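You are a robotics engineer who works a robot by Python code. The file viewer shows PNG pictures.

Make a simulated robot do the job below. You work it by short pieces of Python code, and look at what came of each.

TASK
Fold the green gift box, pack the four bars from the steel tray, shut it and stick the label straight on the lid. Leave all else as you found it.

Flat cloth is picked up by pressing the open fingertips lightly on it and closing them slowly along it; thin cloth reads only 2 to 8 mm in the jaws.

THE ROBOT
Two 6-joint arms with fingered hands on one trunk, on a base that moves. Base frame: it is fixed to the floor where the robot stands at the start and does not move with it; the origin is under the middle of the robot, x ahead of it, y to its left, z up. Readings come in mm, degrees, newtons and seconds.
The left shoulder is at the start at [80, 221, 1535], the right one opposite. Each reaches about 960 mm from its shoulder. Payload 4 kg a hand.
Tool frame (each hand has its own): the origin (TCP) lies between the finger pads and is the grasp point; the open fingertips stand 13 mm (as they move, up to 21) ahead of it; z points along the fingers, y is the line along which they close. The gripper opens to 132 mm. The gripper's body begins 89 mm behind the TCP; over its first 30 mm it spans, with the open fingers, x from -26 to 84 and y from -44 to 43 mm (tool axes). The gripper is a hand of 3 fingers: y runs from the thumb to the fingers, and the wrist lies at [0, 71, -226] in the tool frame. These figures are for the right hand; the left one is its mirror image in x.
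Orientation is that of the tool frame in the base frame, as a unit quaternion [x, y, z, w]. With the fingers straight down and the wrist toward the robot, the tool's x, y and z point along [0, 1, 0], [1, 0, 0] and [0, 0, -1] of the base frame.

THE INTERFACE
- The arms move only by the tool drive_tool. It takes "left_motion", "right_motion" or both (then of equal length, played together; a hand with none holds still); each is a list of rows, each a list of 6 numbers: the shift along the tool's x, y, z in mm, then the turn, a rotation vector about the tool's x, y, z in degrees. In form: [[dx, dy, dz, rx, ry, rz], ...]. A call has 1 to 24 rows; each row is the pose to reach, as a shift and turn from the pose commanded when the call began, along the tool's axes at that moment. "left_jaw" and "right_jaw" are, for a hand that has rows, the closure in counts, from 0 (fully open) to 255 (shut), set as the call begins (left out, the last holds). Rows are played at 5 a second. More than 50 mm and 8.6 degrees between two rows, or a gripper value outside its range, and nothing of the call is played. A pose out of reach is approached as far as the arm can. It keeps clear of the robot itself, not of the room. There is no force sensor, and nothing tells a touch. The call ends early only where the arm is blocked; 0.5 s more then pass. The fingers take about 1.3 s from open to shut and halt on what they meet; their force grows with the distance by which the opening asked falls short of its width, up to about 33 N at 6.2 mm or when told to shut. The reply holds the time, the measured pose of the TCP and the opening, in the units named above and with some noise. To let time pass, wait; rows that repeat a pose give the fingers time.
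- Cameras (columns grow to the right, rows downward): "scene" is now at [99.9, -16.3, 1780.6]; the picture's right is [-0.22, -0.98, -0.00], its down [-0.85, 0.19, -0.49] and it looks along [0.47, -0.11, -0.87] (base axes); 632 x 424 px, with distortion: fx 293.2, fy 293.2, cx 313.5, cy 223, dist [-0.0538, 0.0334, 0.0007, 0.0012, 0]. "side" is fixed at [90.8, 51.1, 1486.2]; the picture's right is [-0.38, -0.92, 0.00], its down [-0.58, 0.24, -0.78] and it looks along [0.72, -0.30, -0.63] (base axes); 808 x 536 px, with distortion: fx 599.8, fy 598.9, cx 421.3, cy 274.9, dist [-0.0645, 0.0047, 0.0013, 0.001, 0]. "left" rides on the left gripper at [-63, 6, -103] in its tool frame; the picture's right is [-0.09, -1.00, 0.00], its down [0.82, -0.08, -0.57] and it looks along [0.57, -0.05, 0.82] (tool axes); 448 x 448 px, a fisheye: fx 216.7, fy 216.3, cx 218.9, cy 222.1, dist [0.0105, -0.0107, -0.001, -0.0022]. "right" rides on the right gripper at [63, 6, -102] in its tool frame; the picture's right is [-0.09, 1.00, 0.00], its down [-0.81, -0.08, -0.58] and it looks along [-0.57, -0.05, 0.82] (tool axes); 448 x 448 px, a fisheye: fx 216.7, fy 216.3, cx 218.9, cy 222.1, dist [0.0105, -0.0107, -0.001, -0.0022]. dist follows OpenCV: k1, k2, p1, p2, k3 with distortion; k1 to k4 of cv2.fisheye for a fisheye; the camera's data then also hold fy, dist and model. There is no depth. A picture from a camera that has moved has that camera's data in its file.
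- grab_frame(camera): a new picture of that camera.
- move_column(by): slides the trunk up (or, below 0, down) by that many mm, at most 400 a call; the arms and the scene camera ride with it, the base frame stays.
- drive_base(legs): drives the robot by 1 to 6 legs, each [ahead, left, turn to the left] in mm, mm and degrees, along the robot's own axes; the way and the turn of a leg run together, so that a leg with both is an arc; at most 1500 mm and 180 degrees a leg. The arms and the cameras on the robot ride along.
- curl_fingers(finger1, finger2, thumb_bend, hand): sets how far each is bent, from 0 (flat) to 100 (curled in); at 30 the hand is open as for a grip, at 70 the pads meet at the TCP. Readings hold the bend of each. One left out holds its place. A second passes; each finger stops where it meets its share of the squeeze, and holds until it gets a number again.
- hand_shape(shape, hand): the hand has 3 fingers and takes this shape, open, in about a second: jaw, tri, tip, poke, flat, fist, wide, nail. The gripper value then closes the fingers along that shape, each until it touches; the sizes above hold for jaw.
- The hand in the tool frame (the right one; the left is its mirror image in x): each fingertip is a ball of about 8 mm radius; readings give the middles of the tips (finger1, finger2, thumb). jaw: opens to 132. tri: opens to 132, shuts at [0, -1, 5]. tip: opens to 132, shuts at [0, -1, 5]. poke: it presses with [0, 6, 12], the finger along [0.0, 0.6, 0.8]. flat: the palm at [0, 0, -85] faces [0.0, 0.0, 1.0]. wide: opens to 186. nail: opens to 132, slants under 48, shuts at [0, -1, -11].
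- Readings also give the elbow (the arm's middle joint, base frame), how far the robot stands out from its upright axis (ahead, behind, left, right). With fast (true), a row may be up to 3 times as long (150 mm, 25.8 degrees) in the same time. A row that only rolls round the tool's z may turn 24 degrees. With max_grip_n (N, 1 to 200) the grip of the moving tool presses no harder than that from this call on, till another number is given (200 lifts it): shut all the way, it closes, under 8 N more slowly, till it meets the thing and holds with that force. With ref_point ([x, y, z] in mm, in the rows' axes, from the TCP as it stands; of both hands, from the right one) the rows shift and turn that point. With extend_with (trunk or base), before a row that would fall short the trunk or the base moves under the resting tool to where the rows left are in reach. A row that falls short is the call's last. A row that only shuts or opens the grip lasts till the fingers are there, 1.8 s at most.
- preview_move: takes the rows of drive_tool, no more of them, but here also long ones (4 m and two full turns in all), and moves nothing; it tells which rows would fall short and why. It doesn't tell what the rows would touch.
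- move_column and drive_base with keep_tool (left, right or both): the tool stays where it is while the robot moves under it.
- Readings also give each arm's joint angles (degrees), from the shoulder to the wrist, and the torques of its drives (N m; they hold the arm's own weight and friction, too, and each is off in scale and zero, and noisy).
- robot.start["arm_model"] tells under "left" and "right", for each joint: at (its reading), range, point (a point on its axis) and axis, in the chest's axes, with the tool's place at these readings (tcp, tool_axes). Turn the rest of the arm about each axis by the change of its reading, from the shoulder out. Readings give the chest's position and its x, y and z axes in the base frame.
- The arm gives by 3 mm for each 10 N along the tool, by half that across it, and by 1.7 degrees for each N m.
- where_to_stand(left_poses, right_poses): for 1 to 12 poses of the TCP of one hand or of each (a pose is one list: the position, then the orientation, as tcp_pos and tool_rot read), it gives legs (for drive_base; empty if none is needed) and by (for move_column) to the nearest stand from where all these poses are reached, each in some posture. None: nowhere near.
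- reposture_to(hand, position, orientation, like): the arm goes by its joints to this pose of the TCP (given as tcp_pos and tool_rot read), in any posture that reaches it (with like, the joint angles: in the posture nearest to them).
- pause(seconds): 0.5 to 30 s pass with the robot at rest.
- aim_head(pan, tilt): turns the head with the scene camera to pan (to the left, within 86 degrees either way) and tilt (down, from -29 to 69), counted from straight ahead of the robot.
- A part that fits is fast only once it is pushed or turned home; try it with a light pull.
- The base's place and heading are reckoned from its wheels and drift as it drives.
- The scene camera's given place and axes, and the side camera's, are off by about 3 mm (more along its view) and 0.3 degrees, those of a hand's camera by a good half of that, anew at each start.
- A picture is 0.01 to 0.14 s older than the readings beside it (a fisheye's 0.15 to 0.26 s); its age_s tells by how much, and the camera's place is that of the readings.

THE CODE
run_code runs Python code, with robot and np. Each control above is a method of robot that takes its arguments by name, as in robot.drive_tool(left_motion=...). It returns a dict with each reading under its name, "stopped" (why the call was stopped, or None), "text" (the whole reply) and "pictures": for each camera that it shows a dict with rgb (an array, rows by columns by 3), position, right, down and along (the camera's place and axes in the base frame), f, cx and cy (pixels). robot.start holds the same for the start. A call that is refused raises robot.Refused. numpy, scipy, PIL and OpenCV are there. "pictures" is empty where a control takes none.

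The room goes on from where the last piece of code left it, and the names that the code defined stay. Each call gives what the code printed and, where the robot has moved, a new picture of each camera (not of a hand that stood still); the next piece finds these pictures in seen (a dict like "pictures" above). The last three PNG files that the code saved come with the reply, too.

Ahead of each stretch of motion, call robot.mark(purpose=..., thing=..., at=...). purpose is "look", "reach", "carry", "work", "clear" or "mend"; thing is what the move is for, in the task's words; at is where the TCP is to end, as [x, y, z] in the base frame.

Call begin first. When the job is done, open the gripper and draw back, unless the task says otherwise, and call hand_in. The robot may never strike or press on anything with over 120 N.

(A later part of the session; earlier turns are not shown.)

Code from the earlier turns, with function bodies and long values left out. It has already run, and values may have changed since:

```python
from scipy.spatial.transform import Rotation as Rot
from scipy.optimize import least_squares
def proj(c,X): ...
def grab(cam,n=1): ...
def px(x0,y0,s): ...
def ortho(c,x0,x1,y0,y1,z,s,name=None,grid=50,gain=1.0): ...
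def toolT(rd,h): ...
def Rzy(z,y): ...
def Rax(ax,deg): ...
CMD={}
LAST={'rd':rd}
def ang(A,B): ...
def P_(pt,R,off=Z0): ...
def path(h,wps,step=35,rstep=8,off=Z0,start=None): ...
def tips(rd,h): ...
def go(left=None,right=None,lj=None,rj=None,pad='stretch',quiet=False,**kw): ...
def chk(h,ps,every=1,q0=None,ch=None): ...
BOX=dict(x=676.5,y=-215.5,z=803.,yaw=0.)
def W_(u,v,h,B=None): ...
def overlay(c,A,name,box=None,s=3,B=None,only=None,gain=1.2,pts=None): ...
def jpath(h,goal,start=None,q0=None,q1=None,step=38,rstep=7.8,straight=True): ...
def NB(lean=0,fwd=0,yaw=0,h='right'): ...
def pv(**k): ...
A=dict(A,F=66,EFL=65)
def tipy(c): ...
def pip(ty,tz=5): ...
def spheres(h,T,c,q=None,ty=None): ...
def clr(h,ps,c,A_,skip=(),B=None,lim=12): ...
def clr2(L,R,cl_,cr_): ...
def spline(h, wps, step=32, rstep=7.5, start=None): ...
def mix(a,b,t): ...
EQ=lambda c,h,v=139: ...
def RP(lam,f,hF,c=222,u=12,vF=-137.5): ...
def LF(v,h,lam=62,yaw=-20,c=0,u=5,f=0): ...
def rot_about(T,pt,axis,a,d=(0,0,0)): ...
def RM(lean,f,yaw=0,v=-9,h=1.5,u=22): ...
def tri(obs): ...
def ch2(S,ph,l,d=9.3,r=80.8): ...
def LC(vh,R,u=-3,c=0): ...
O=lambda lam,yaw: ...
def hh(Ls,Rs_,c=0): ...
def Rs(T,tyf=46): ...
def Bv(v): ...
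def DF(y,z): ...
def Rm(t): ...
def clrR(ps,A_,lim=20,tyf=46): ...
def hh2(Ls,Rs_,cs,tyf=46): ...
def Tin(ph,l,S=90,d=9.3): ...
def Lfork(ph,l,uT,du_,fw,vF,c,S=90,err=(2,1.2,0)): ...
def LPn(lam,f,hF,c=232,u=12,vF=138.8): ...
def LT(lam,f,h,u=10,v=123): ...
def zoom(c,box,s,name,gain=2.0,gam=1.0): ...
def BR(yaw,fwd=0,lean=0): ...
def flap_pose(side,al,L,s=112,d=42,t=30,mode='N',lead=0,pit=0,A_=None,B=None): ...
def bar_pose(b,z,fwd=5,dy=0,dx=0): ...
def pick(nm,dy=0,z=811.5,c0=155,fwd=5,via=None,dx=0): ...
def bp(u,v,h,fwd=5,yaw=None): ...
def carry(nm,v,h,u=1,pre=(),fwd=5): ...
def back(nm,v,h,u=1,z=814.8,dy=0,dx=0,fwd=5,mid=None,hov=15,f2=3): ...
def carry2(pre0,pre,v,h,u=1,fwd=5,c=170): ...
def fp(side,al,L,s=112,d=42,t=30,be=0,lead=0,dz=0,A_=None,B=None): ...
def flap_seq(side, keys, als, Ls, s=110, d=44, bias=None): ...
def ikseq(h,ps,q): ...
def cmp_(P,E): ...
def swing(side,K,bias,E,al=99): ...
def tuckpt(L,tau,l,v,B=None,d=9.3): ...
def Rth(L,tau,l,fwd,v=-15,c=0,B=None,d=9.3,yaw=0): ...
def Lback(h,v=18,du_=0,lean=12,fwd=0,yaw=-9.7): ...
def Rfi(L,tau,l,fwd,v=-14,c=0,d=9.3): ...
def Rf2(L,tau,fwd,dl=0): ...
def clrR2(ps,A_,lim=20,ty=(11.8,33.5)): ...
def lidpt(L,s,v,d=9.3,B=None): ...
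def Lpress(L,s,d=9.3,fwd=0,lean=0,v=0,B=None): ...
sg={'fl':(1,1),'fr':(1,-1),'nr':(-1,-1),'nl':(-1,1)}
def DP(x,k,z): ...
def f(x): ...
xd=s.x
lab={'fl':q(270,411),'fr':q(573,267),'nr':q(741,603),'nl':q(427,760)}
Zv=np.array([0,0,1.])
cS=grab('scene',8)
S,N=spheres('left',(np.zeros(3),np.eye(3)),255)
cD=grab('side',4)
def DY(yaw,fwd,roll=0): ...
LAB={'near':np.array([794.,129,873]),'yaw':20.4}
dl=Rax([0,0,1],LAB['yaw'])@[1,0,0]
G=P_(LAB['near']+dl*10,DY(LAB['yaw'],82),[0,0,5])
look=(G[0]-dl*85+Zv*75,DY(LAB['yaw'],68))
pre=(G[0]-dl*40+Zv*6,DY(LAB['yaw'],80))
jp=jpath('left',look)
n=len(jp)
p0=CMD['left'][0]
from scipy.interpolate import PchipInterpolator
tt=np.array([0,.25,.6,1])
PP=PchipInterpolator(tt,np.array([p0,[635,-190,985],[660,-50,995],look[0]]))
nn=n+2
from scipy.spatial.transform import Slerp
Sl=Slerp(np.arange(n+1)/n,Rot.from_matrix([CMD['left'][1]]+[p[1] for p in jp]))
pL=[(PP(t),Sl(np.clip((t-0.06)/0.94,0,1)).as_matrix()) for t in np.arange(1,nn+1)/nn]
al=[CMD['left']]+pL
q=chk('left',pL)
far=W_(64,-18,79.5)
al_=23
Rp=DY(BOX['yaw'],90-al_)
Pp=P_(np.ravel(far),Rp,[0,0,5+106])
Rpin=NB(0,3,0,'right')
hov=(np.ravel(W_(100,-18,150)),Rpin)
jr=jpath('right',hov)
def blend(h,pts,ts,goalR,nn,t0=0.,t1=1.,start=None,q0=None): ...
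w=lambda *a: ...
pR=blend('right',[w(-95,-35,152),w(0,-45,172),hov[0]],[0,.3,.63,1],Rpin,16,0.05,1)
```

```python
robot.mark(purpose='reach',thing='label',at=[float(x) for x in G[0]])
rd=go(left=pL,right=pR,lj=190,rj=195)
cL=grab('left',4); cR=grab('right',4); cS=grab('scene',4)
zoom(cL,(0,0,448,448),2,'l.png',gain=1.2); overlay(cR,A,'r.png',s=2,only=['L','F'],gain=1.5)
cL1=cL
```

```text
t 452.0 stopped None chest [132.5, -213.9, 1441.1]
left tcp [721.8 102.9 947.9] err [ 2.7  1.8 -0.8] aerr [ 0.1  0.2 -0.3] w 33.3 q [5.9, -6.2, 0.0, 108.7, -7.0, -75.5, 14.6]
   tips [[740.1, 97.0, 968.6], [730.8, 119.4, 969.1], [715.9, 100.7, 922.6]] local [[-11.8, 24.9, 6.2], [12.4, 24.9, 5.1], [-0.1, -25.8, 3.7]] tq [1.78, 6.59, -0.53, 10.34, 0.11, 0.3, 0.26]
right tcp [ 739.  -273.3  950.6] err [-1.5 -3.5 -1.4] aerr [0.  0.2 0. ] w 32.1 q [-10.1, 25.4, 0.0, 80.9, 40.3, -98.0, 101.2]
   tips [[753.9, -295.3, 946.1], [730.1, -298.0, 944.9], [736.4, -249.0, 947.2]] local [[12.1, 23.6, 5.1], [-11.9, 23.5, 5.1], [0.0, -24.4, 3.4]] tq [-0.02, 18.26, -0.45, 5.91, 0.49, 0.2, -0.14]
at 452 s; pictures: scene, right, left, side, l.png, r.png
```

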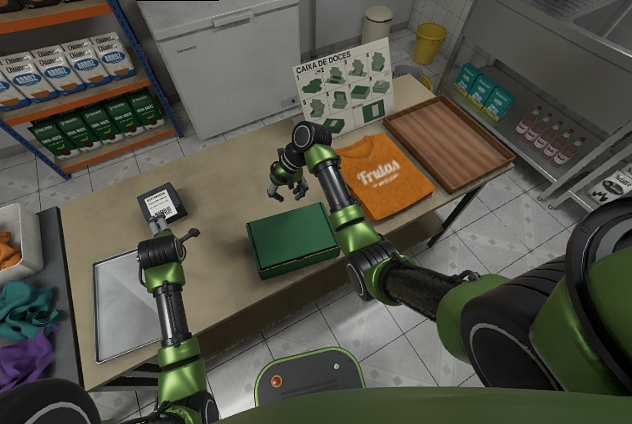

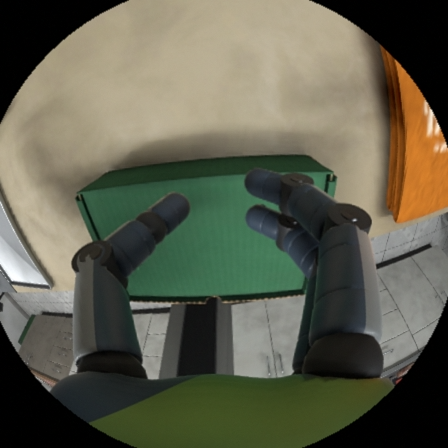

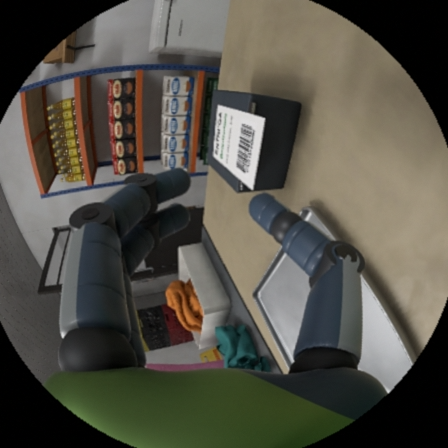

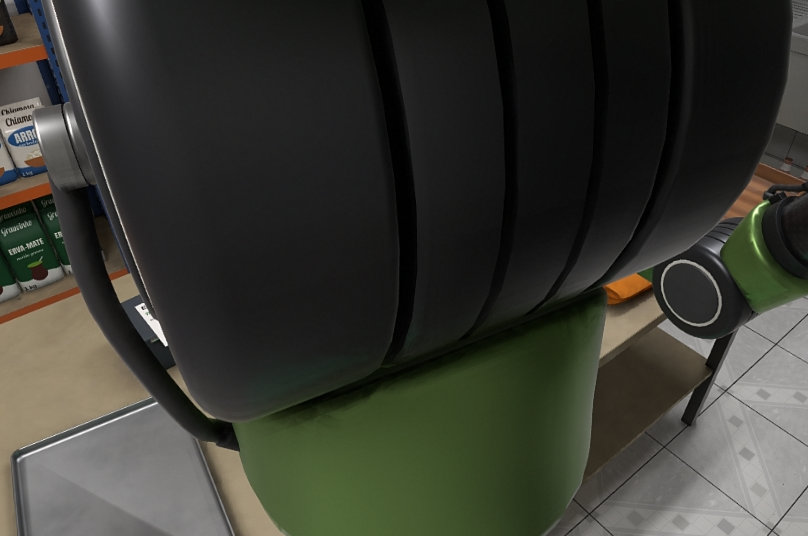

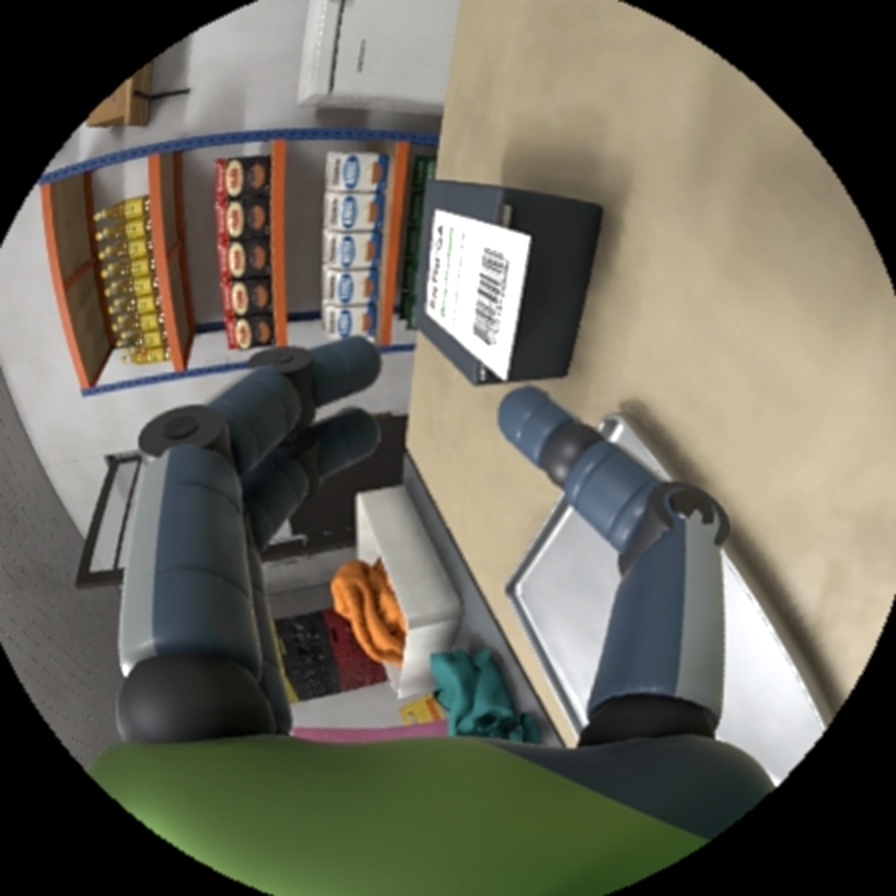

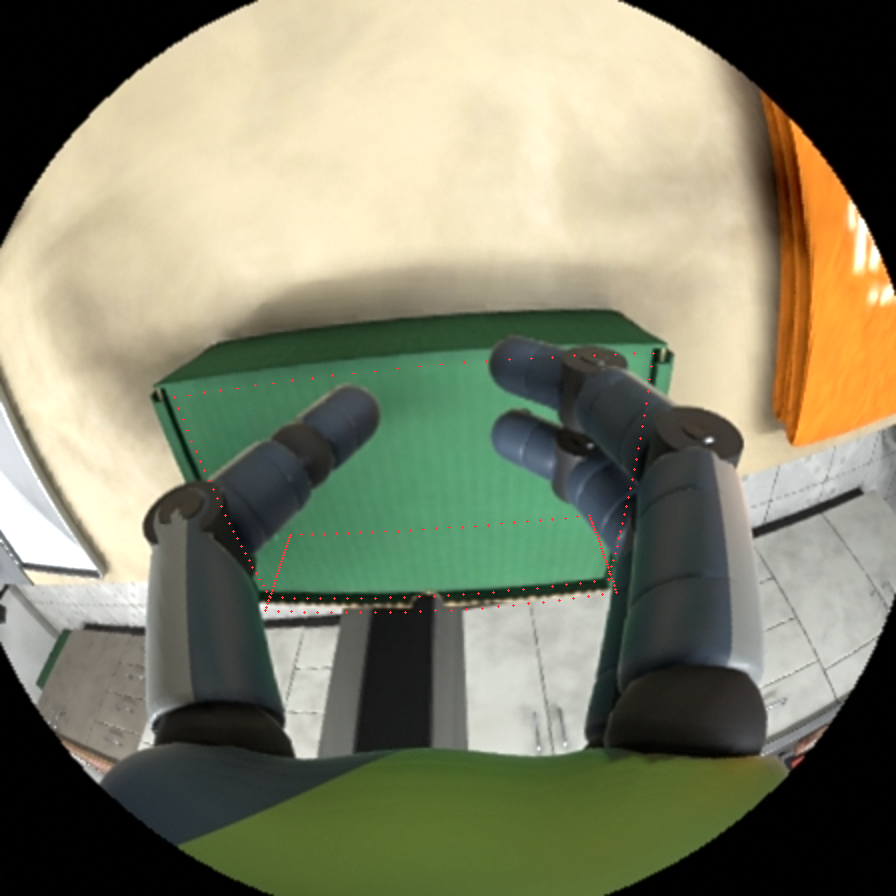

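```python
zoom(cL1,(195,80,315,200),9,'a.png',gain=1.1)
zoom(cL1,(195,80,315,200),9,'b.png',gain=3.0)
```

```text
at 452 s; pictures: a.png, b.png
```

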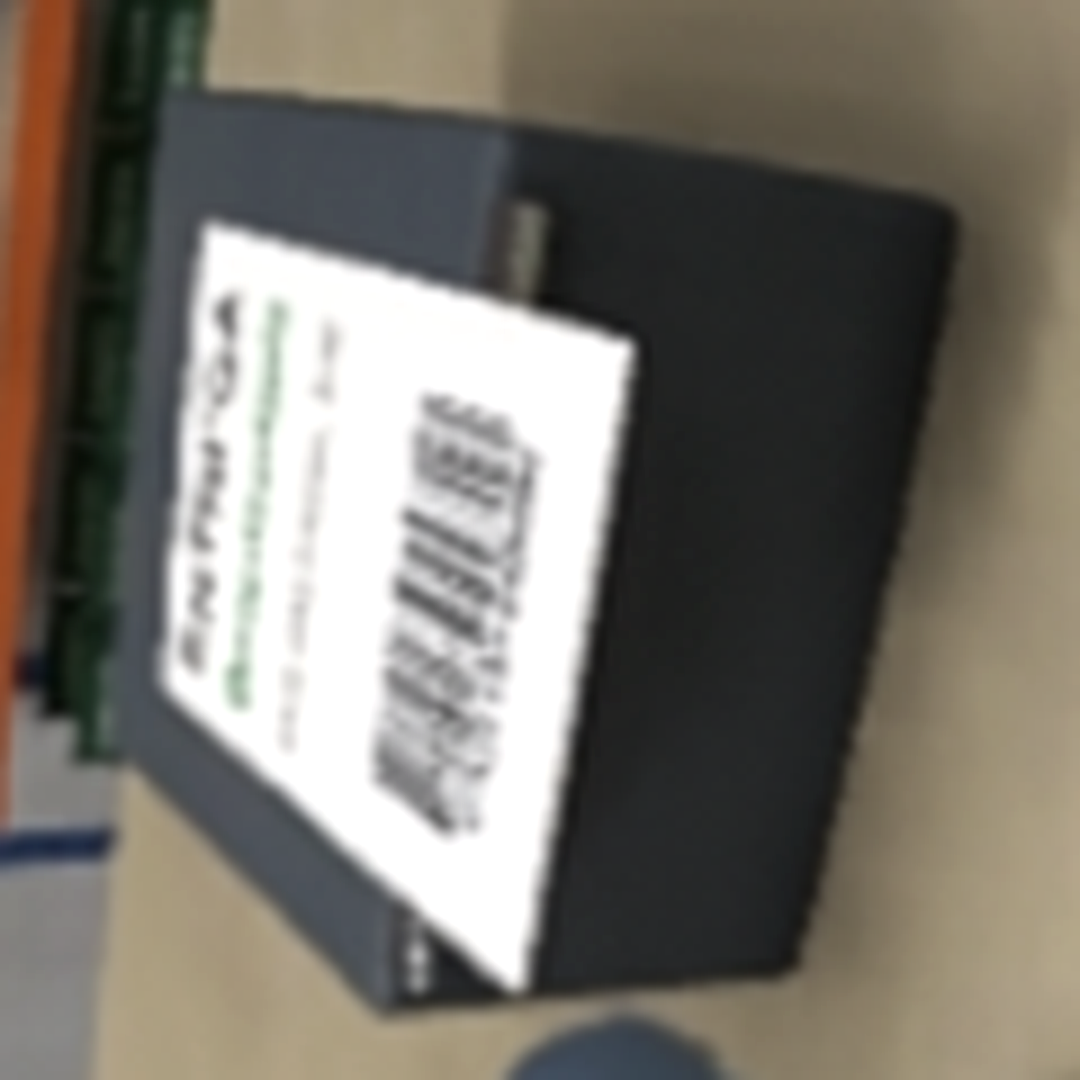

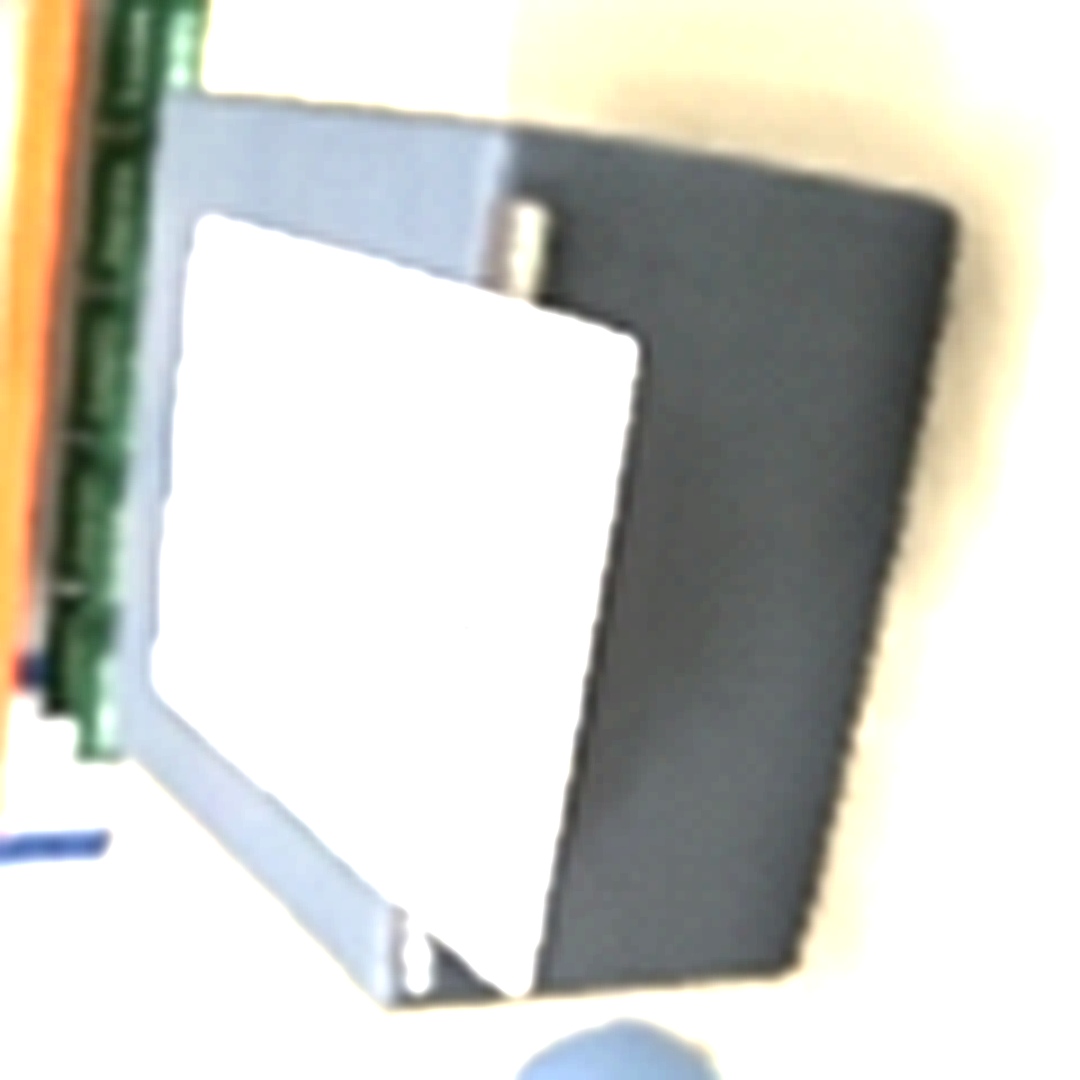

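```python
q=px(195,80,9)
labL={'fr':q(204,220),'nr':q(637,342),'nl':q(526,1000),'fl':q(160,684)}
topL={'fr':q(163,92),'nr':q(510,122),'nl':q(383,1018),'fl':q(112,750)}; botL={'nr':q(962,207),'nl':q(800,972)}
cS0=None
def DP(x,k,z): return np.array([x[0],x[1],0])+Rax([0,0,1],x[2])@[sg[k][0]*x[3]/2,sg[k][1]*x[4]/2,z]
def LP(x,k): return np.array([x[6],x[7],x[8]])+Rax([0,0,1],x[9])@[sg[k][0]*x[10]/2,sg[k][1]*x[11]/2,0]
def f(x):
    r=[]
    for k,v in topL.items(): r+=list(.5*(proj(cL1,DP(x,k,801+x[5])[None])[0]-v))
    for k,v in botL.items(): r+=list(.5*(proj(cL1,DP(x,k,801)[None])[0]-v))
    for k,v in labL.items(): r+=list(proj(cL1,LP(x,k)[None])[0]-v)
    r.append(x[8]-801-x[5]-.7)
    return r
s=least_squares(f,list(xd)+[850,150,873,20,116,76]); print(s.x,np.abs(s.fun).max().round(2)); xl=s.x
print({k:LP(xl,k) for k in sg}); print({k:DP(xl,k,801+xl[5]) for k in sg})
for k in('fr','fl','nr'): print(k,tri([(cL1,labL[k]),(cS,lab[k])]))
```

```text
[880.5 156.8  20.8 110.1 117.9  71.9 853.9 147.7 873.6  20.4 120.3  77.8] 0.28
{'fl': array([896.7, 205.1, 873.6]), 'fr': array([923.8, 132.1, 873.6]), 'nr': array([811.1,  90.2, 873.6]), 'nl': array([784. , 163.2, 873.6])}
{'fl': array([911.1, 231.4, 872.9]), 'fr': array([952.9, 121.2, 872.9]), 'nr': array([850. ,  82.1, 872.9]), 'nl': array([808.1, 192.3, 872.9])}
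fr [912.8 129.4 878.2]
fl [889.1 202.4 876.5]
nr [804.8  89.2 878. ]
at 452 s; pictures: none, as the robot has not moved
```

```python
EL=np.array([2.7,1.8,-0.8])
LAB={'near':np.array([794.5,126,876]),'yaw':20.4}; dl=Rax([0,0,1],LAB['yaw'])@[1,0,0]
RG=DY(LAB['yaw'],82)
pre=cmp_(P_(LAB['near']-dl*22+Zv*2,RG,[0,0,5]),EL)
mid=(pre[0]*.55+CMD['left'][0]*.45-dl*4,mix(CMD['left'],pre,.55) if False else DY(LAB['yaw'],76))
pL=spline('left',[mid,pre],step=22); print(len(pL))
S,N=spheres('left',pre,190); print((S[:,2]-S[:,3]).min()-801)
robot.mark(purpose='reach',thing='label',at=[float(x) for x in pre[0]+dl*32])
rd=go(left=pL)
cL2=grab('left',4)
zoom(cL2,(130,60,330,260),5,'l.png',gain=1.2)
```

```text
4
19.571579327230438
t 453.7 stopped None chest [132.8, -213.8, 1441.1]
left tcp [769.2 116.7 878.7] err [ 2.7  1.9 -0.8] aerr [-0.2  0.2 -0.4] w 33.3 q [6.3, -2.0, 0.0, 84.7, -13.9, -42.5, 21.1]
   tips [[782.3, 109.0, 902.5], [773.0, 131.3, 902.6], [769.2, 116.5, 852.6]] local [[-11.8, 24.9, 6.2], [12.4, 24.9, 5.1], [-0.1, -25.8, 3.7]] tq [0.71, 6.81, -0.8, 10.27, -0.01, 0.43, 0.31]
right tcp [ 739.2 -273.4  950.4] err [-1.3 -3.6 -1.6] aerr [ 0.2  0.1 -0.2] w 32.1 q [-10.1, 25.4, 0.0, 80.9, 40.3, -98.0, 101.2]
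   tips [[754.1, -295.5, 945.8], [730.2, -298.0, 944.6], [736.7, -249.1, 947.1]] local [[12.1, 23.6, 5.1], [-11.9, 23.5, 5.1], [0.0, -24.4, 3.4]] tq [-0.79, 18.06, -0.27, 5.85, 0.54, 0.09, -0.09]
at 454 s; pictures: scene, left, side, l.png
```

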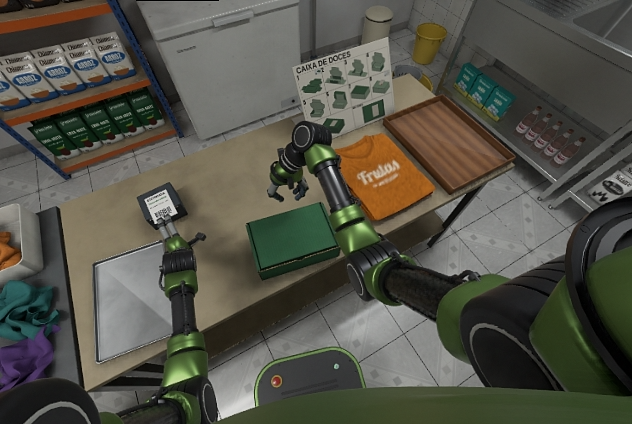

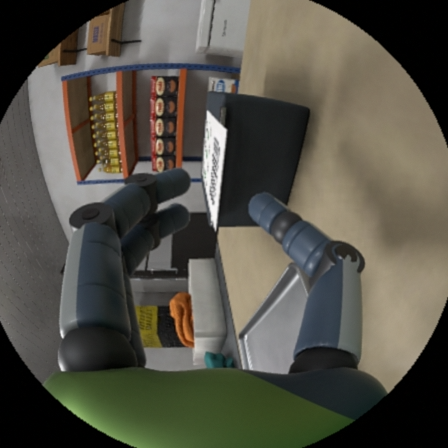

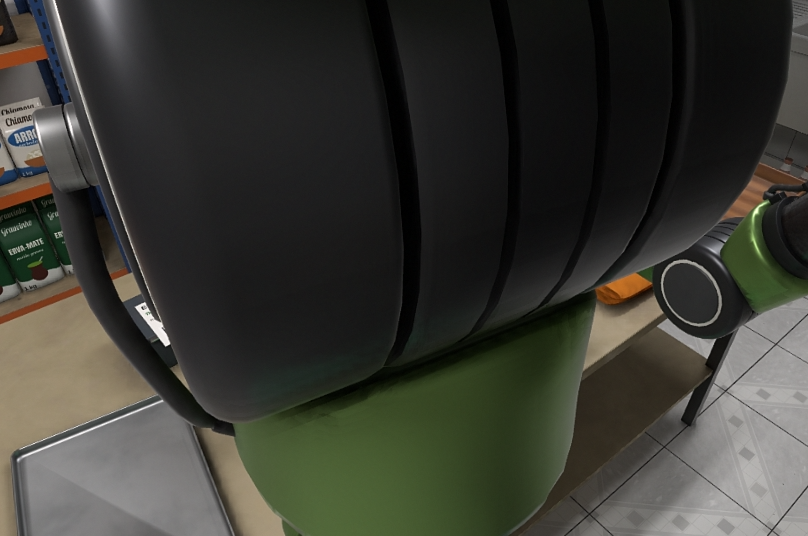

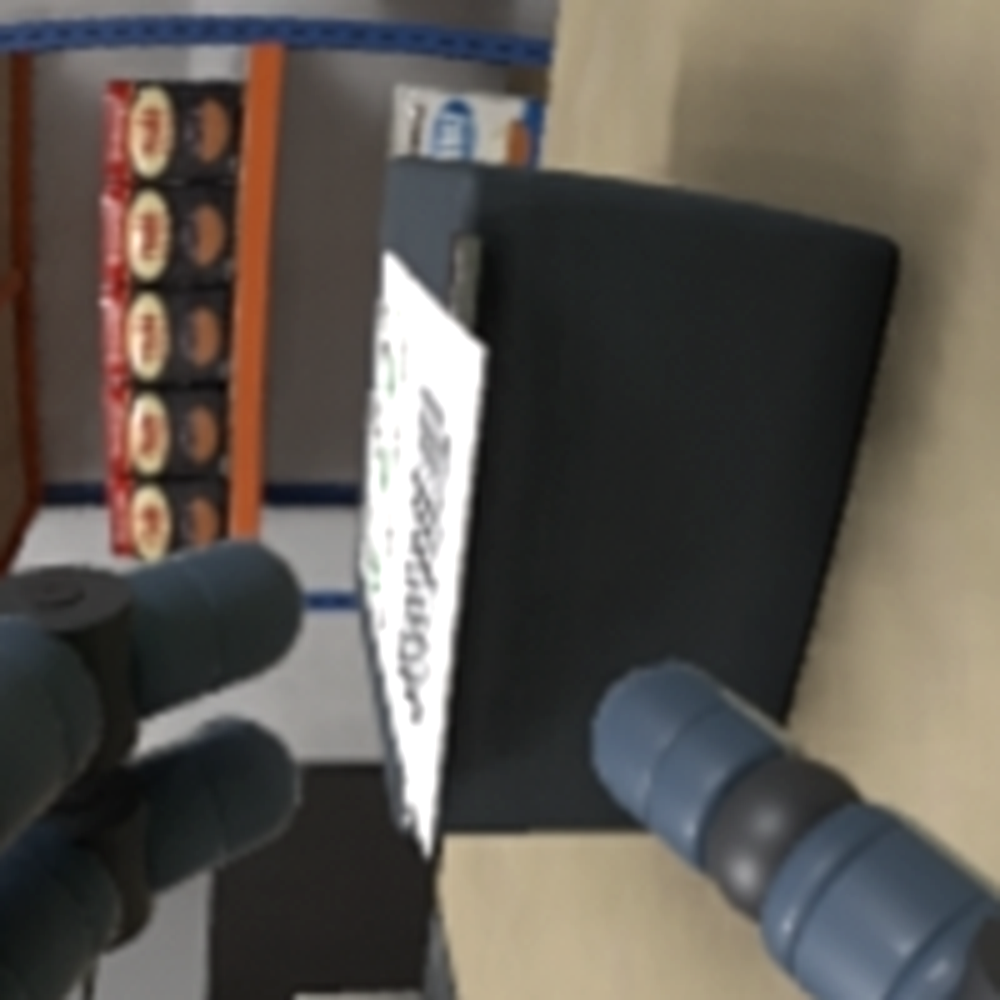

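```python
q=px(130,60,5)
lab2={'fr':q(386,251),'nr':q(488,347),'nl':q(429,863)}
for k in lab2: print(k,tri([(cL1,labL[k]),(cL2,lab2[k])]))
def f(x):
    xx=np.r_[np.zeros(6),x[:6]]; r=[]
    def LPk(k): return LP(xx,k)+Zv*(x[6] if k[0]=='n' else 0)
    for k,v in labL.items(): r+=list(proj(cL1,LPk(k)[None])[0]-v)
    for k,v in lab2.items(): r+=list(proj(cL2,LPk(k)[None])[0]-v)
    return r
s=least_squares(f,list(xl[6:])+[0]); print(s.x,np.abs(s.fun).max().round(2)); x2=s.x
near=np.array([x2[0],x2[1],x2[2]+x2[6]])-Rax([0,0,1],x2[3])@[x2[4]/2,0,0]; print(near)
p,R=toolT(rd,'left'); print('in tool',(near-p)@R, tips(rd,'left'))
# fingertip check in this camera
overlay(cL2,None,'l.png',box=(130,60,330,260),s=5,pts=np.vstack([tips(rd,'left'),near]))
```

```text
fr [920.3 130.5 875. ]
nr [811.6  90.4 873.4]
nl [784.  162.7 873.8]
[852.8 146.9 874.8  20.4 117.5  77.6  -1.2] 0.31
[797.7 126.5 873.6]
in tool [-0.6 -0.7 30.6] [[782.3 109.  902.5]
 [773.  131.3 902.6]
 [769.2 116.5 852.6]]
at 454 s; pictures: l.png
```

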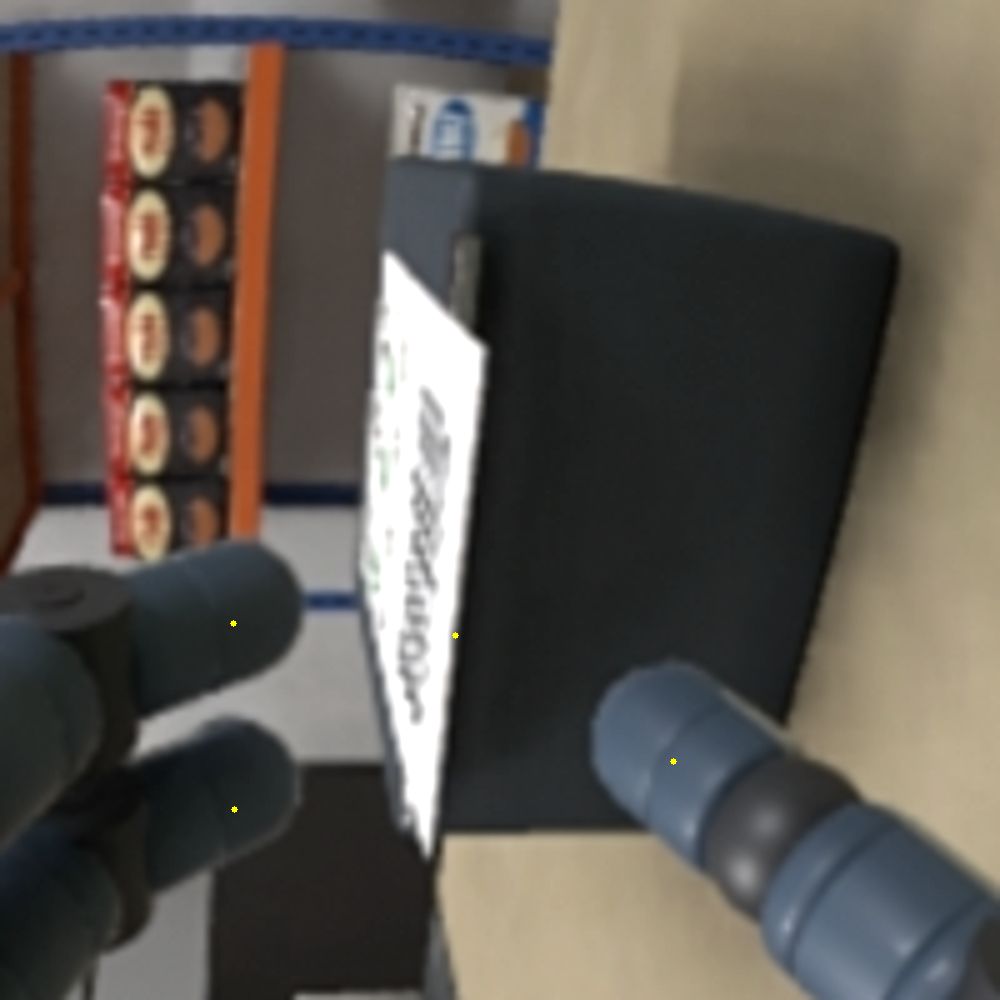

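```python
LAB={'near':near+R@np.array([1.5,0,-1.0]),'yaw':20.4}
EL=toolT(rd,'left')[0]-CMD['left'][0]; print(EL)
RG=DY(LAB['yaw'],86)
G=cmp_(P_(LAB['near']+dl*11,RG,[0,-0.4,4.5]),EL); print(G[0])
S,N=spheres('left',(G[0]+EL,G[1]),190); print((S[:,2]-S[:,3]).min()-801)
pL=path('left',[G],step=13); print(len(pL))
robot.mark(purpose='reach',thing='label',at=[float(x) for x in G[0]])
rd=go(left=pL,lj=215)
rd=go(left=[G,G],lj=255,max_grip_n=12)
cL3=grab('left',3)
zoom(cL3,(130,60,330,290),5,'l.png',gain=1.2)
```

```text
[ 2.7  1.9 -0.8]
[799.8 127.9 875.2]
11.509729570467016
3
t 454.9 stopped None chest [132.9, -213.8, 1441.2]
left tcp [800.8 129.2 874.8] err [ 1.   1.3 -0.4] aerr [-0.3  0.3 -0.1] w 17.4 q [7.4, 3.0, 0.0, 75.8, -16.4, -34.8, 22.9]
   tips [[808.6, 120.2, 885.4], [800.4, 141.6, 886.3], [801.0, 129.1, 863.8]] local [[-11.2, 10.9, 3.4], [11.7, 11.8, 3.0], [-0.1, -11.0, 1.0]] tq [0.82, 8.85, -0.61, 9.53, 0.03, 0.45, 0.29]
right tcp [ 739.1 -273.3  950.6] err [-1.4 -3.5 -1.4] aerr [ 0.2  0.1 -0.2] w 32.1 q [-10.1, 25.4, 0.0, 81.0, 40.3, -98.0, 101.2]
   tips [[754.0, -295.4, 946.0], [730.1, -297.9, 944.8], [736.6, -249.0, 947.3]] local [[12.1, 23.6, 5.1], [-11.9, 23.5, 5.1], [0.0, -24.4, 3.4]] tq [-0.61, 17.49, -0.49, 5.87, 0.52, 0.13, -0.13]
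t 456.5 stopped None chest [132.7, -213.7, 1440.5]
left tcp [803.  130.1 874.8] err [ 3.2  2.2 -0.4] aerr [-0.3  0.3 -0.2] w 0.2 q [7.4, 3.1, 0.0, 75.7, -16.4, -34.8, 22.9]
   tips [[812.1, 120.3, 881.8], [803.7, 143.5, 881.3], [804.7, 131.2, 868.2]] local [[-12.4, 7.3, 4.6], [12.3, 6.9, 4.8], [0.5, -6.4, 2.5]] tq [1.29, 7.12, -0.58, 9.2, 0.09, 0.28, 0.28]
right tcp [ 739.5 -273.3  950.4] err [-1.  -3.5 -1.6] aerr [ 0.2  0.1 -0.2] w 32.1 q [-10.1, 25.4, 0.0, 80.9, 40.3, -98.0, 101.2]
   tips [[754.4, -295.4, 945.8], [730.5, -297.9, 944.6], [737.0, -249.0, 947.1]] local [[12.1, 23.6, 5.1], [-11.9, 23.5, 5.1], [0.0, -24.4, 3.4]] tq [-0.73, 17.28, -0.5, 6.14, 0.5, 0.06, -0.08]
at 457 s; pictures: scene, left, side, l.png
```

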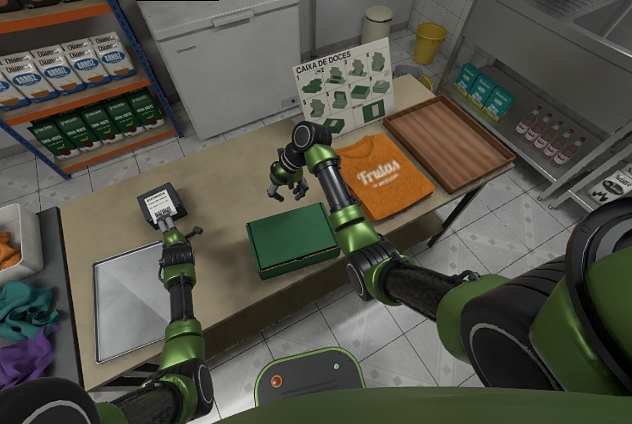

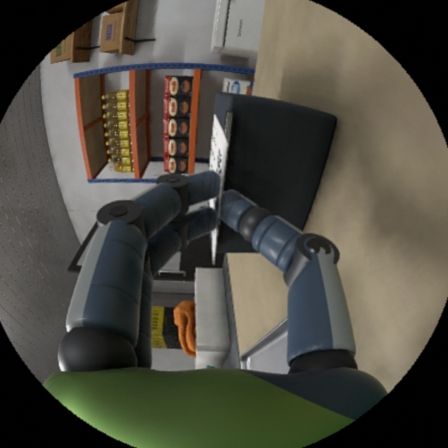

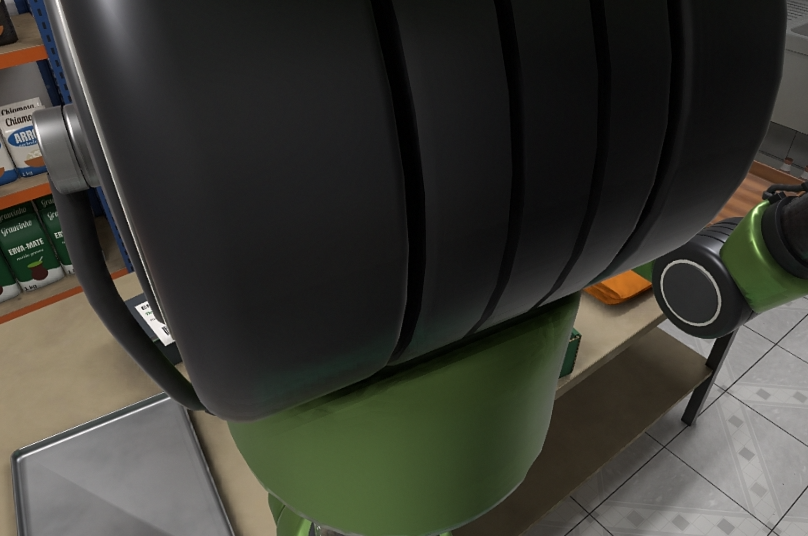

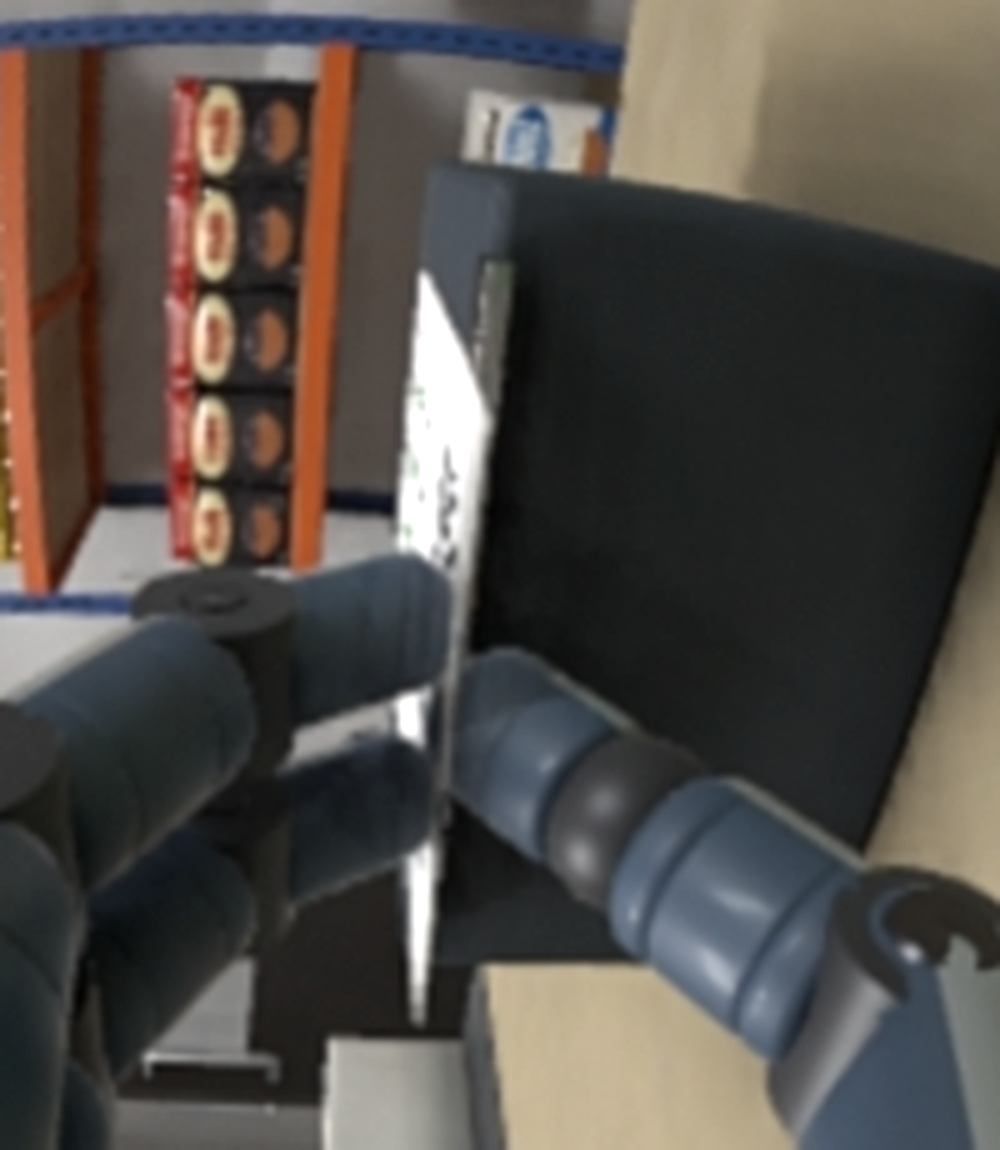

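```python
p0,R0=CMD['left']
pL=[(p0-dl*d+Zv*z,R0) for d,z in((2,2),(5,5),(9,9),(14,14),(20,20),(27,27))]
robot.mark(purpose='carry',thing='label',at=[float(x) for x in Pp[0]])
rd=go(left=pL)
cL3=grab('left',3); cS=grab('scene',3)
zoom(cL3,(130,60,330,290),5,'l.png',gain=1.2); zoom(cS,(125,170,210,260),11,'s.png',gain=1.2)
```

```text
t 458.2 stopped None chest [131.0, -213.9, 1441.1]
left tcp [775.3 119.3 903.1] err [0.8 0.8 0.9] aerr [ 0.  -0.2 -0.2] w 0.2 q [6.2, -2.3, 0.0, 86.2, -16.2, -39.6, 22.6]
   tips [[784.3, 109.4, 910.1], [776.0, 132.7, 909.7], [777.1, 120.5, 896.5]] local [[-12.4, 7.3, 4.6], [12.3, 6.9, 4.8], [0.5, -6.4, 2.5]] tq [0.92, 7.2, -0.6, 10.27, -0.01, 0.49, 0.25]
right tcp [ 738.7 -273.5  950.7] err [-1.8 -3.7 -1.3] aerr [ 0.2  0.1 -0.2] w 32.1 q [-10.1, 25.4, 0.0, 80.9, 40.3, -98.0, 101.2]
   tips [[753.6, -295.6, 946.1], [729.7, -298.1, 944.9], [736.2, -249.2, 947.4]] local [[12.1, 23.6, 5.1], [-11.9, 23.5, 5.1], [0.0, -24.4, 3.4]] tq [-0.56, 18.49, -0.68, 5.63, 0.52, 0.23, -0.13]
at 458 s; pictures: scene, left, side, l.png, s.png
```

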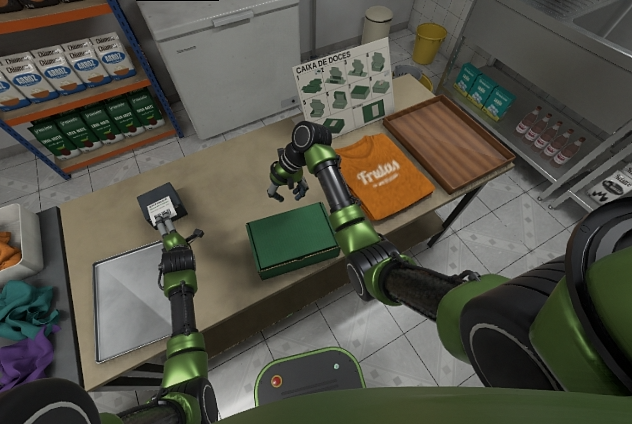

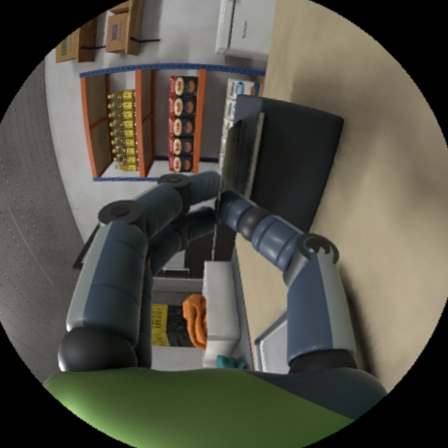

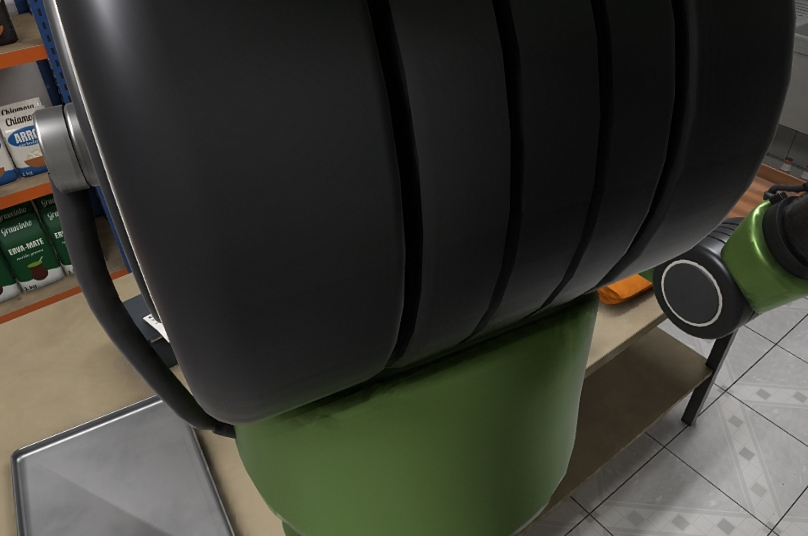

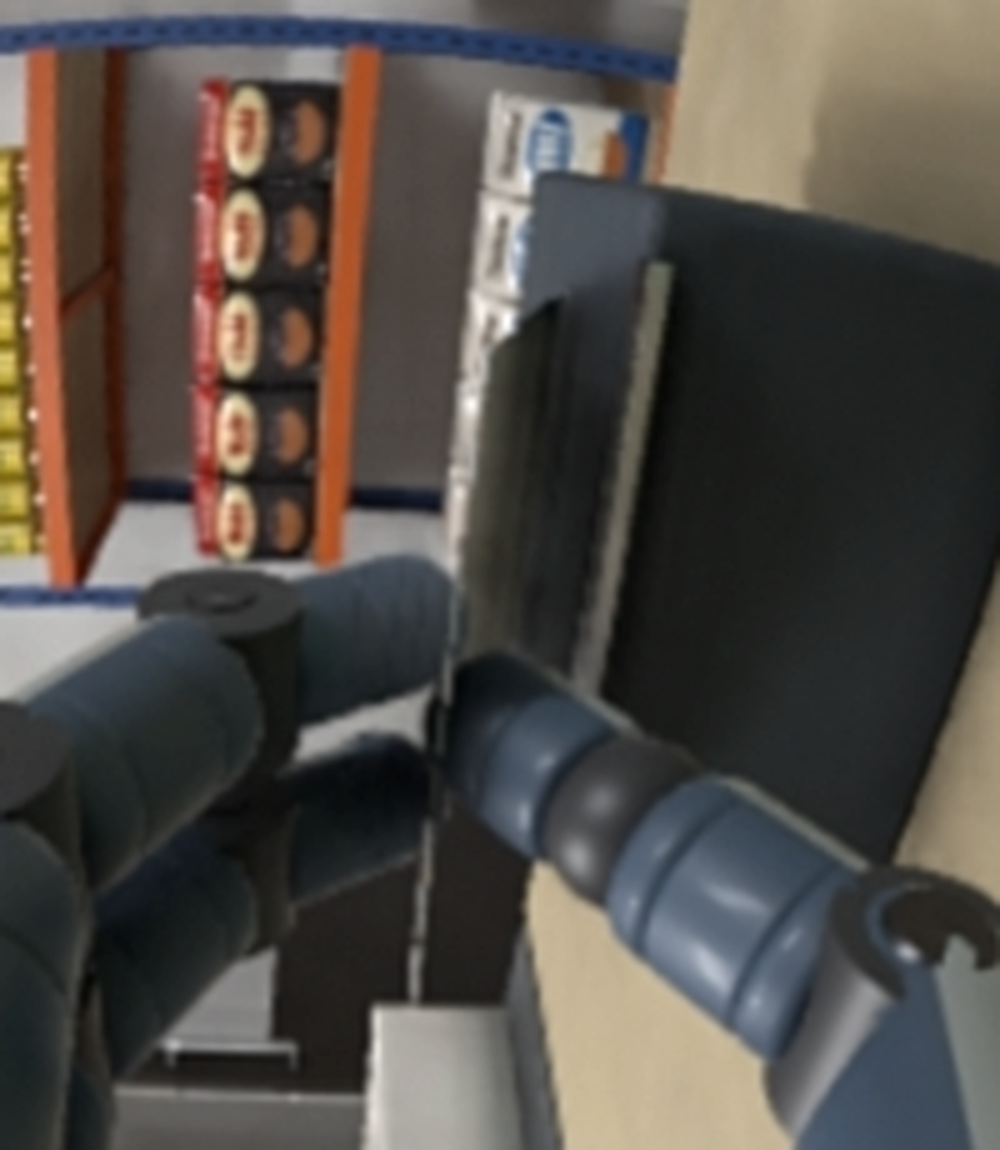

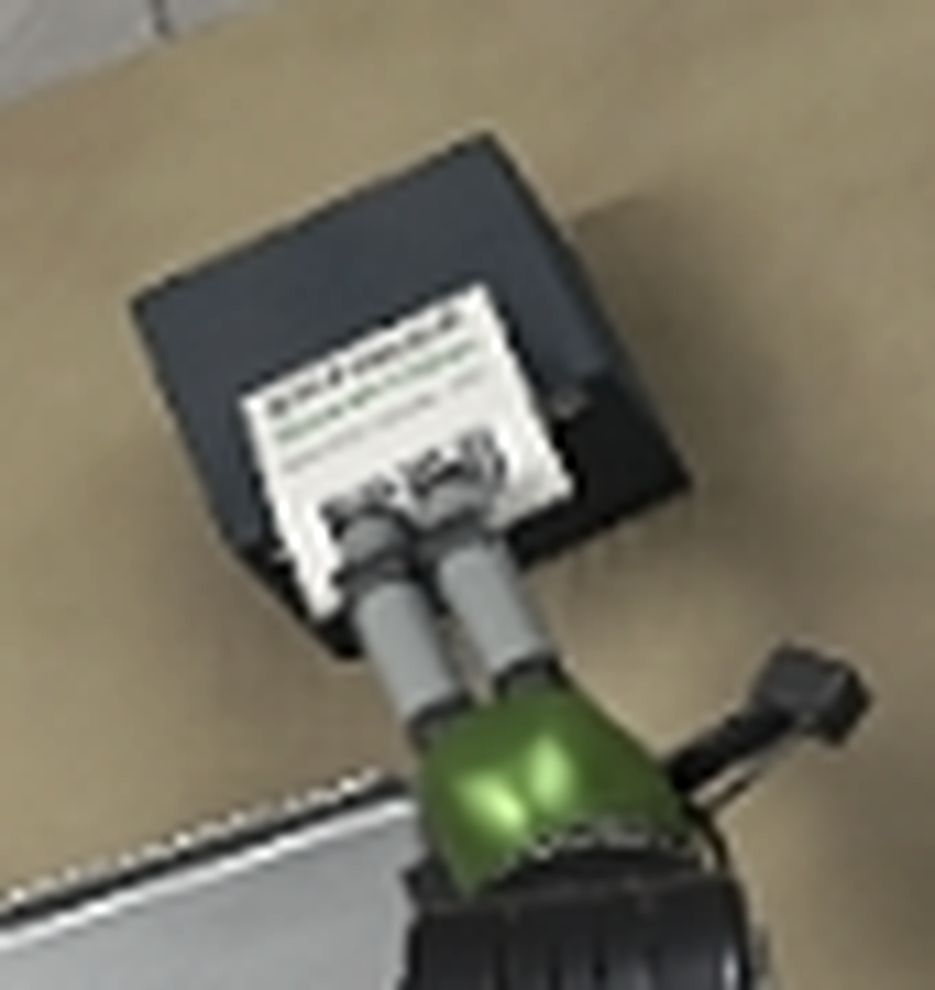

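```python
p0,R0=CMD['left']
wps=[(p0-dl*22+Zv*40,DY(19,86)),(np.array([715,50,985.]),DY(15,86)),(np.array([640,-120,1000.]),DY(8,86))]
pL=spline('left',wps,step=26); print(len(pL)); chk('left',pL); clr2(pL,[CMD['right']],255,195)
robot.mark(purpose='carry',thing='label',at=[float(x) for x in Pp[0]])
rd=go(left=pL)
cL3=grab('left',3); cS=grab('scene',4); cR=grab('right',3)
zoom(cL3,(130,60,330,290),4,'l.png',gain=1.5); zoom(cS,(170,170,350,330),6,'s.png',gain=1.2); zoom(cR,(0,0,448,448),2,'r.png',gain=1.3)
```

```text
12
left 12 rows; worst 0.0 qmin [-36.1 -18.5   0.   92.2 -33.4 -66.3  18.4] qmax [  5.9  -4.4   0.  116.7 -13.2 -43.7  49.1] end [-36.1 -17.6   0.  116.2 -33.4 -66.3  49.1]
hands (103.6, 11, 'f20', 'th4')
t 461.0 stopped None chest [131.0, -214.3, 1441.1]
left tcp [ 640.  -117.3 1000.7] err [0.  2.7 0.7] aerr [-0.2  0.   0. ] w 0.2 q [-35.9, -18.4, 0.0, 117.2, -33.3, -66.1, 49.1]
   tips [[646.8, -128.8, 1007.7], [643.5, -104.4, 1007.2], [642.0, -116.5, 994.1]] local [[-12.4, 7.3, 4.6], [12.3, 6.9, 4.8], [0.5, -6.4, 2.5]] tq [1.05, 3.42, -0.82, 9.91, -0.32, 0.33, 0.24]
right tcp [ 739.2 -273.7  950.5] err [-1.3 -3.9 -1.5] aerr [ 0.2  0.1 -0.2] w 32.1 q [-10.1, 25.5, 0.0, 80.7, 40.3, -98.0, 101.1]
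   tips [[754.1, -295.8, 945.9], [730.2, -298.3, 944.7], [736.7, -249.4, 947.2]] local [[12.1, 23.6, 5.1], [-11.9, 23.5, 5.1], [0.0, -24.4, 3.4]] tq [-0.9, 17.61, -0.52, 6.2, 0.52, 0.13, -0.12]
at 461 s; pictures: scene, left, side, l.png, s.png, r.png
```

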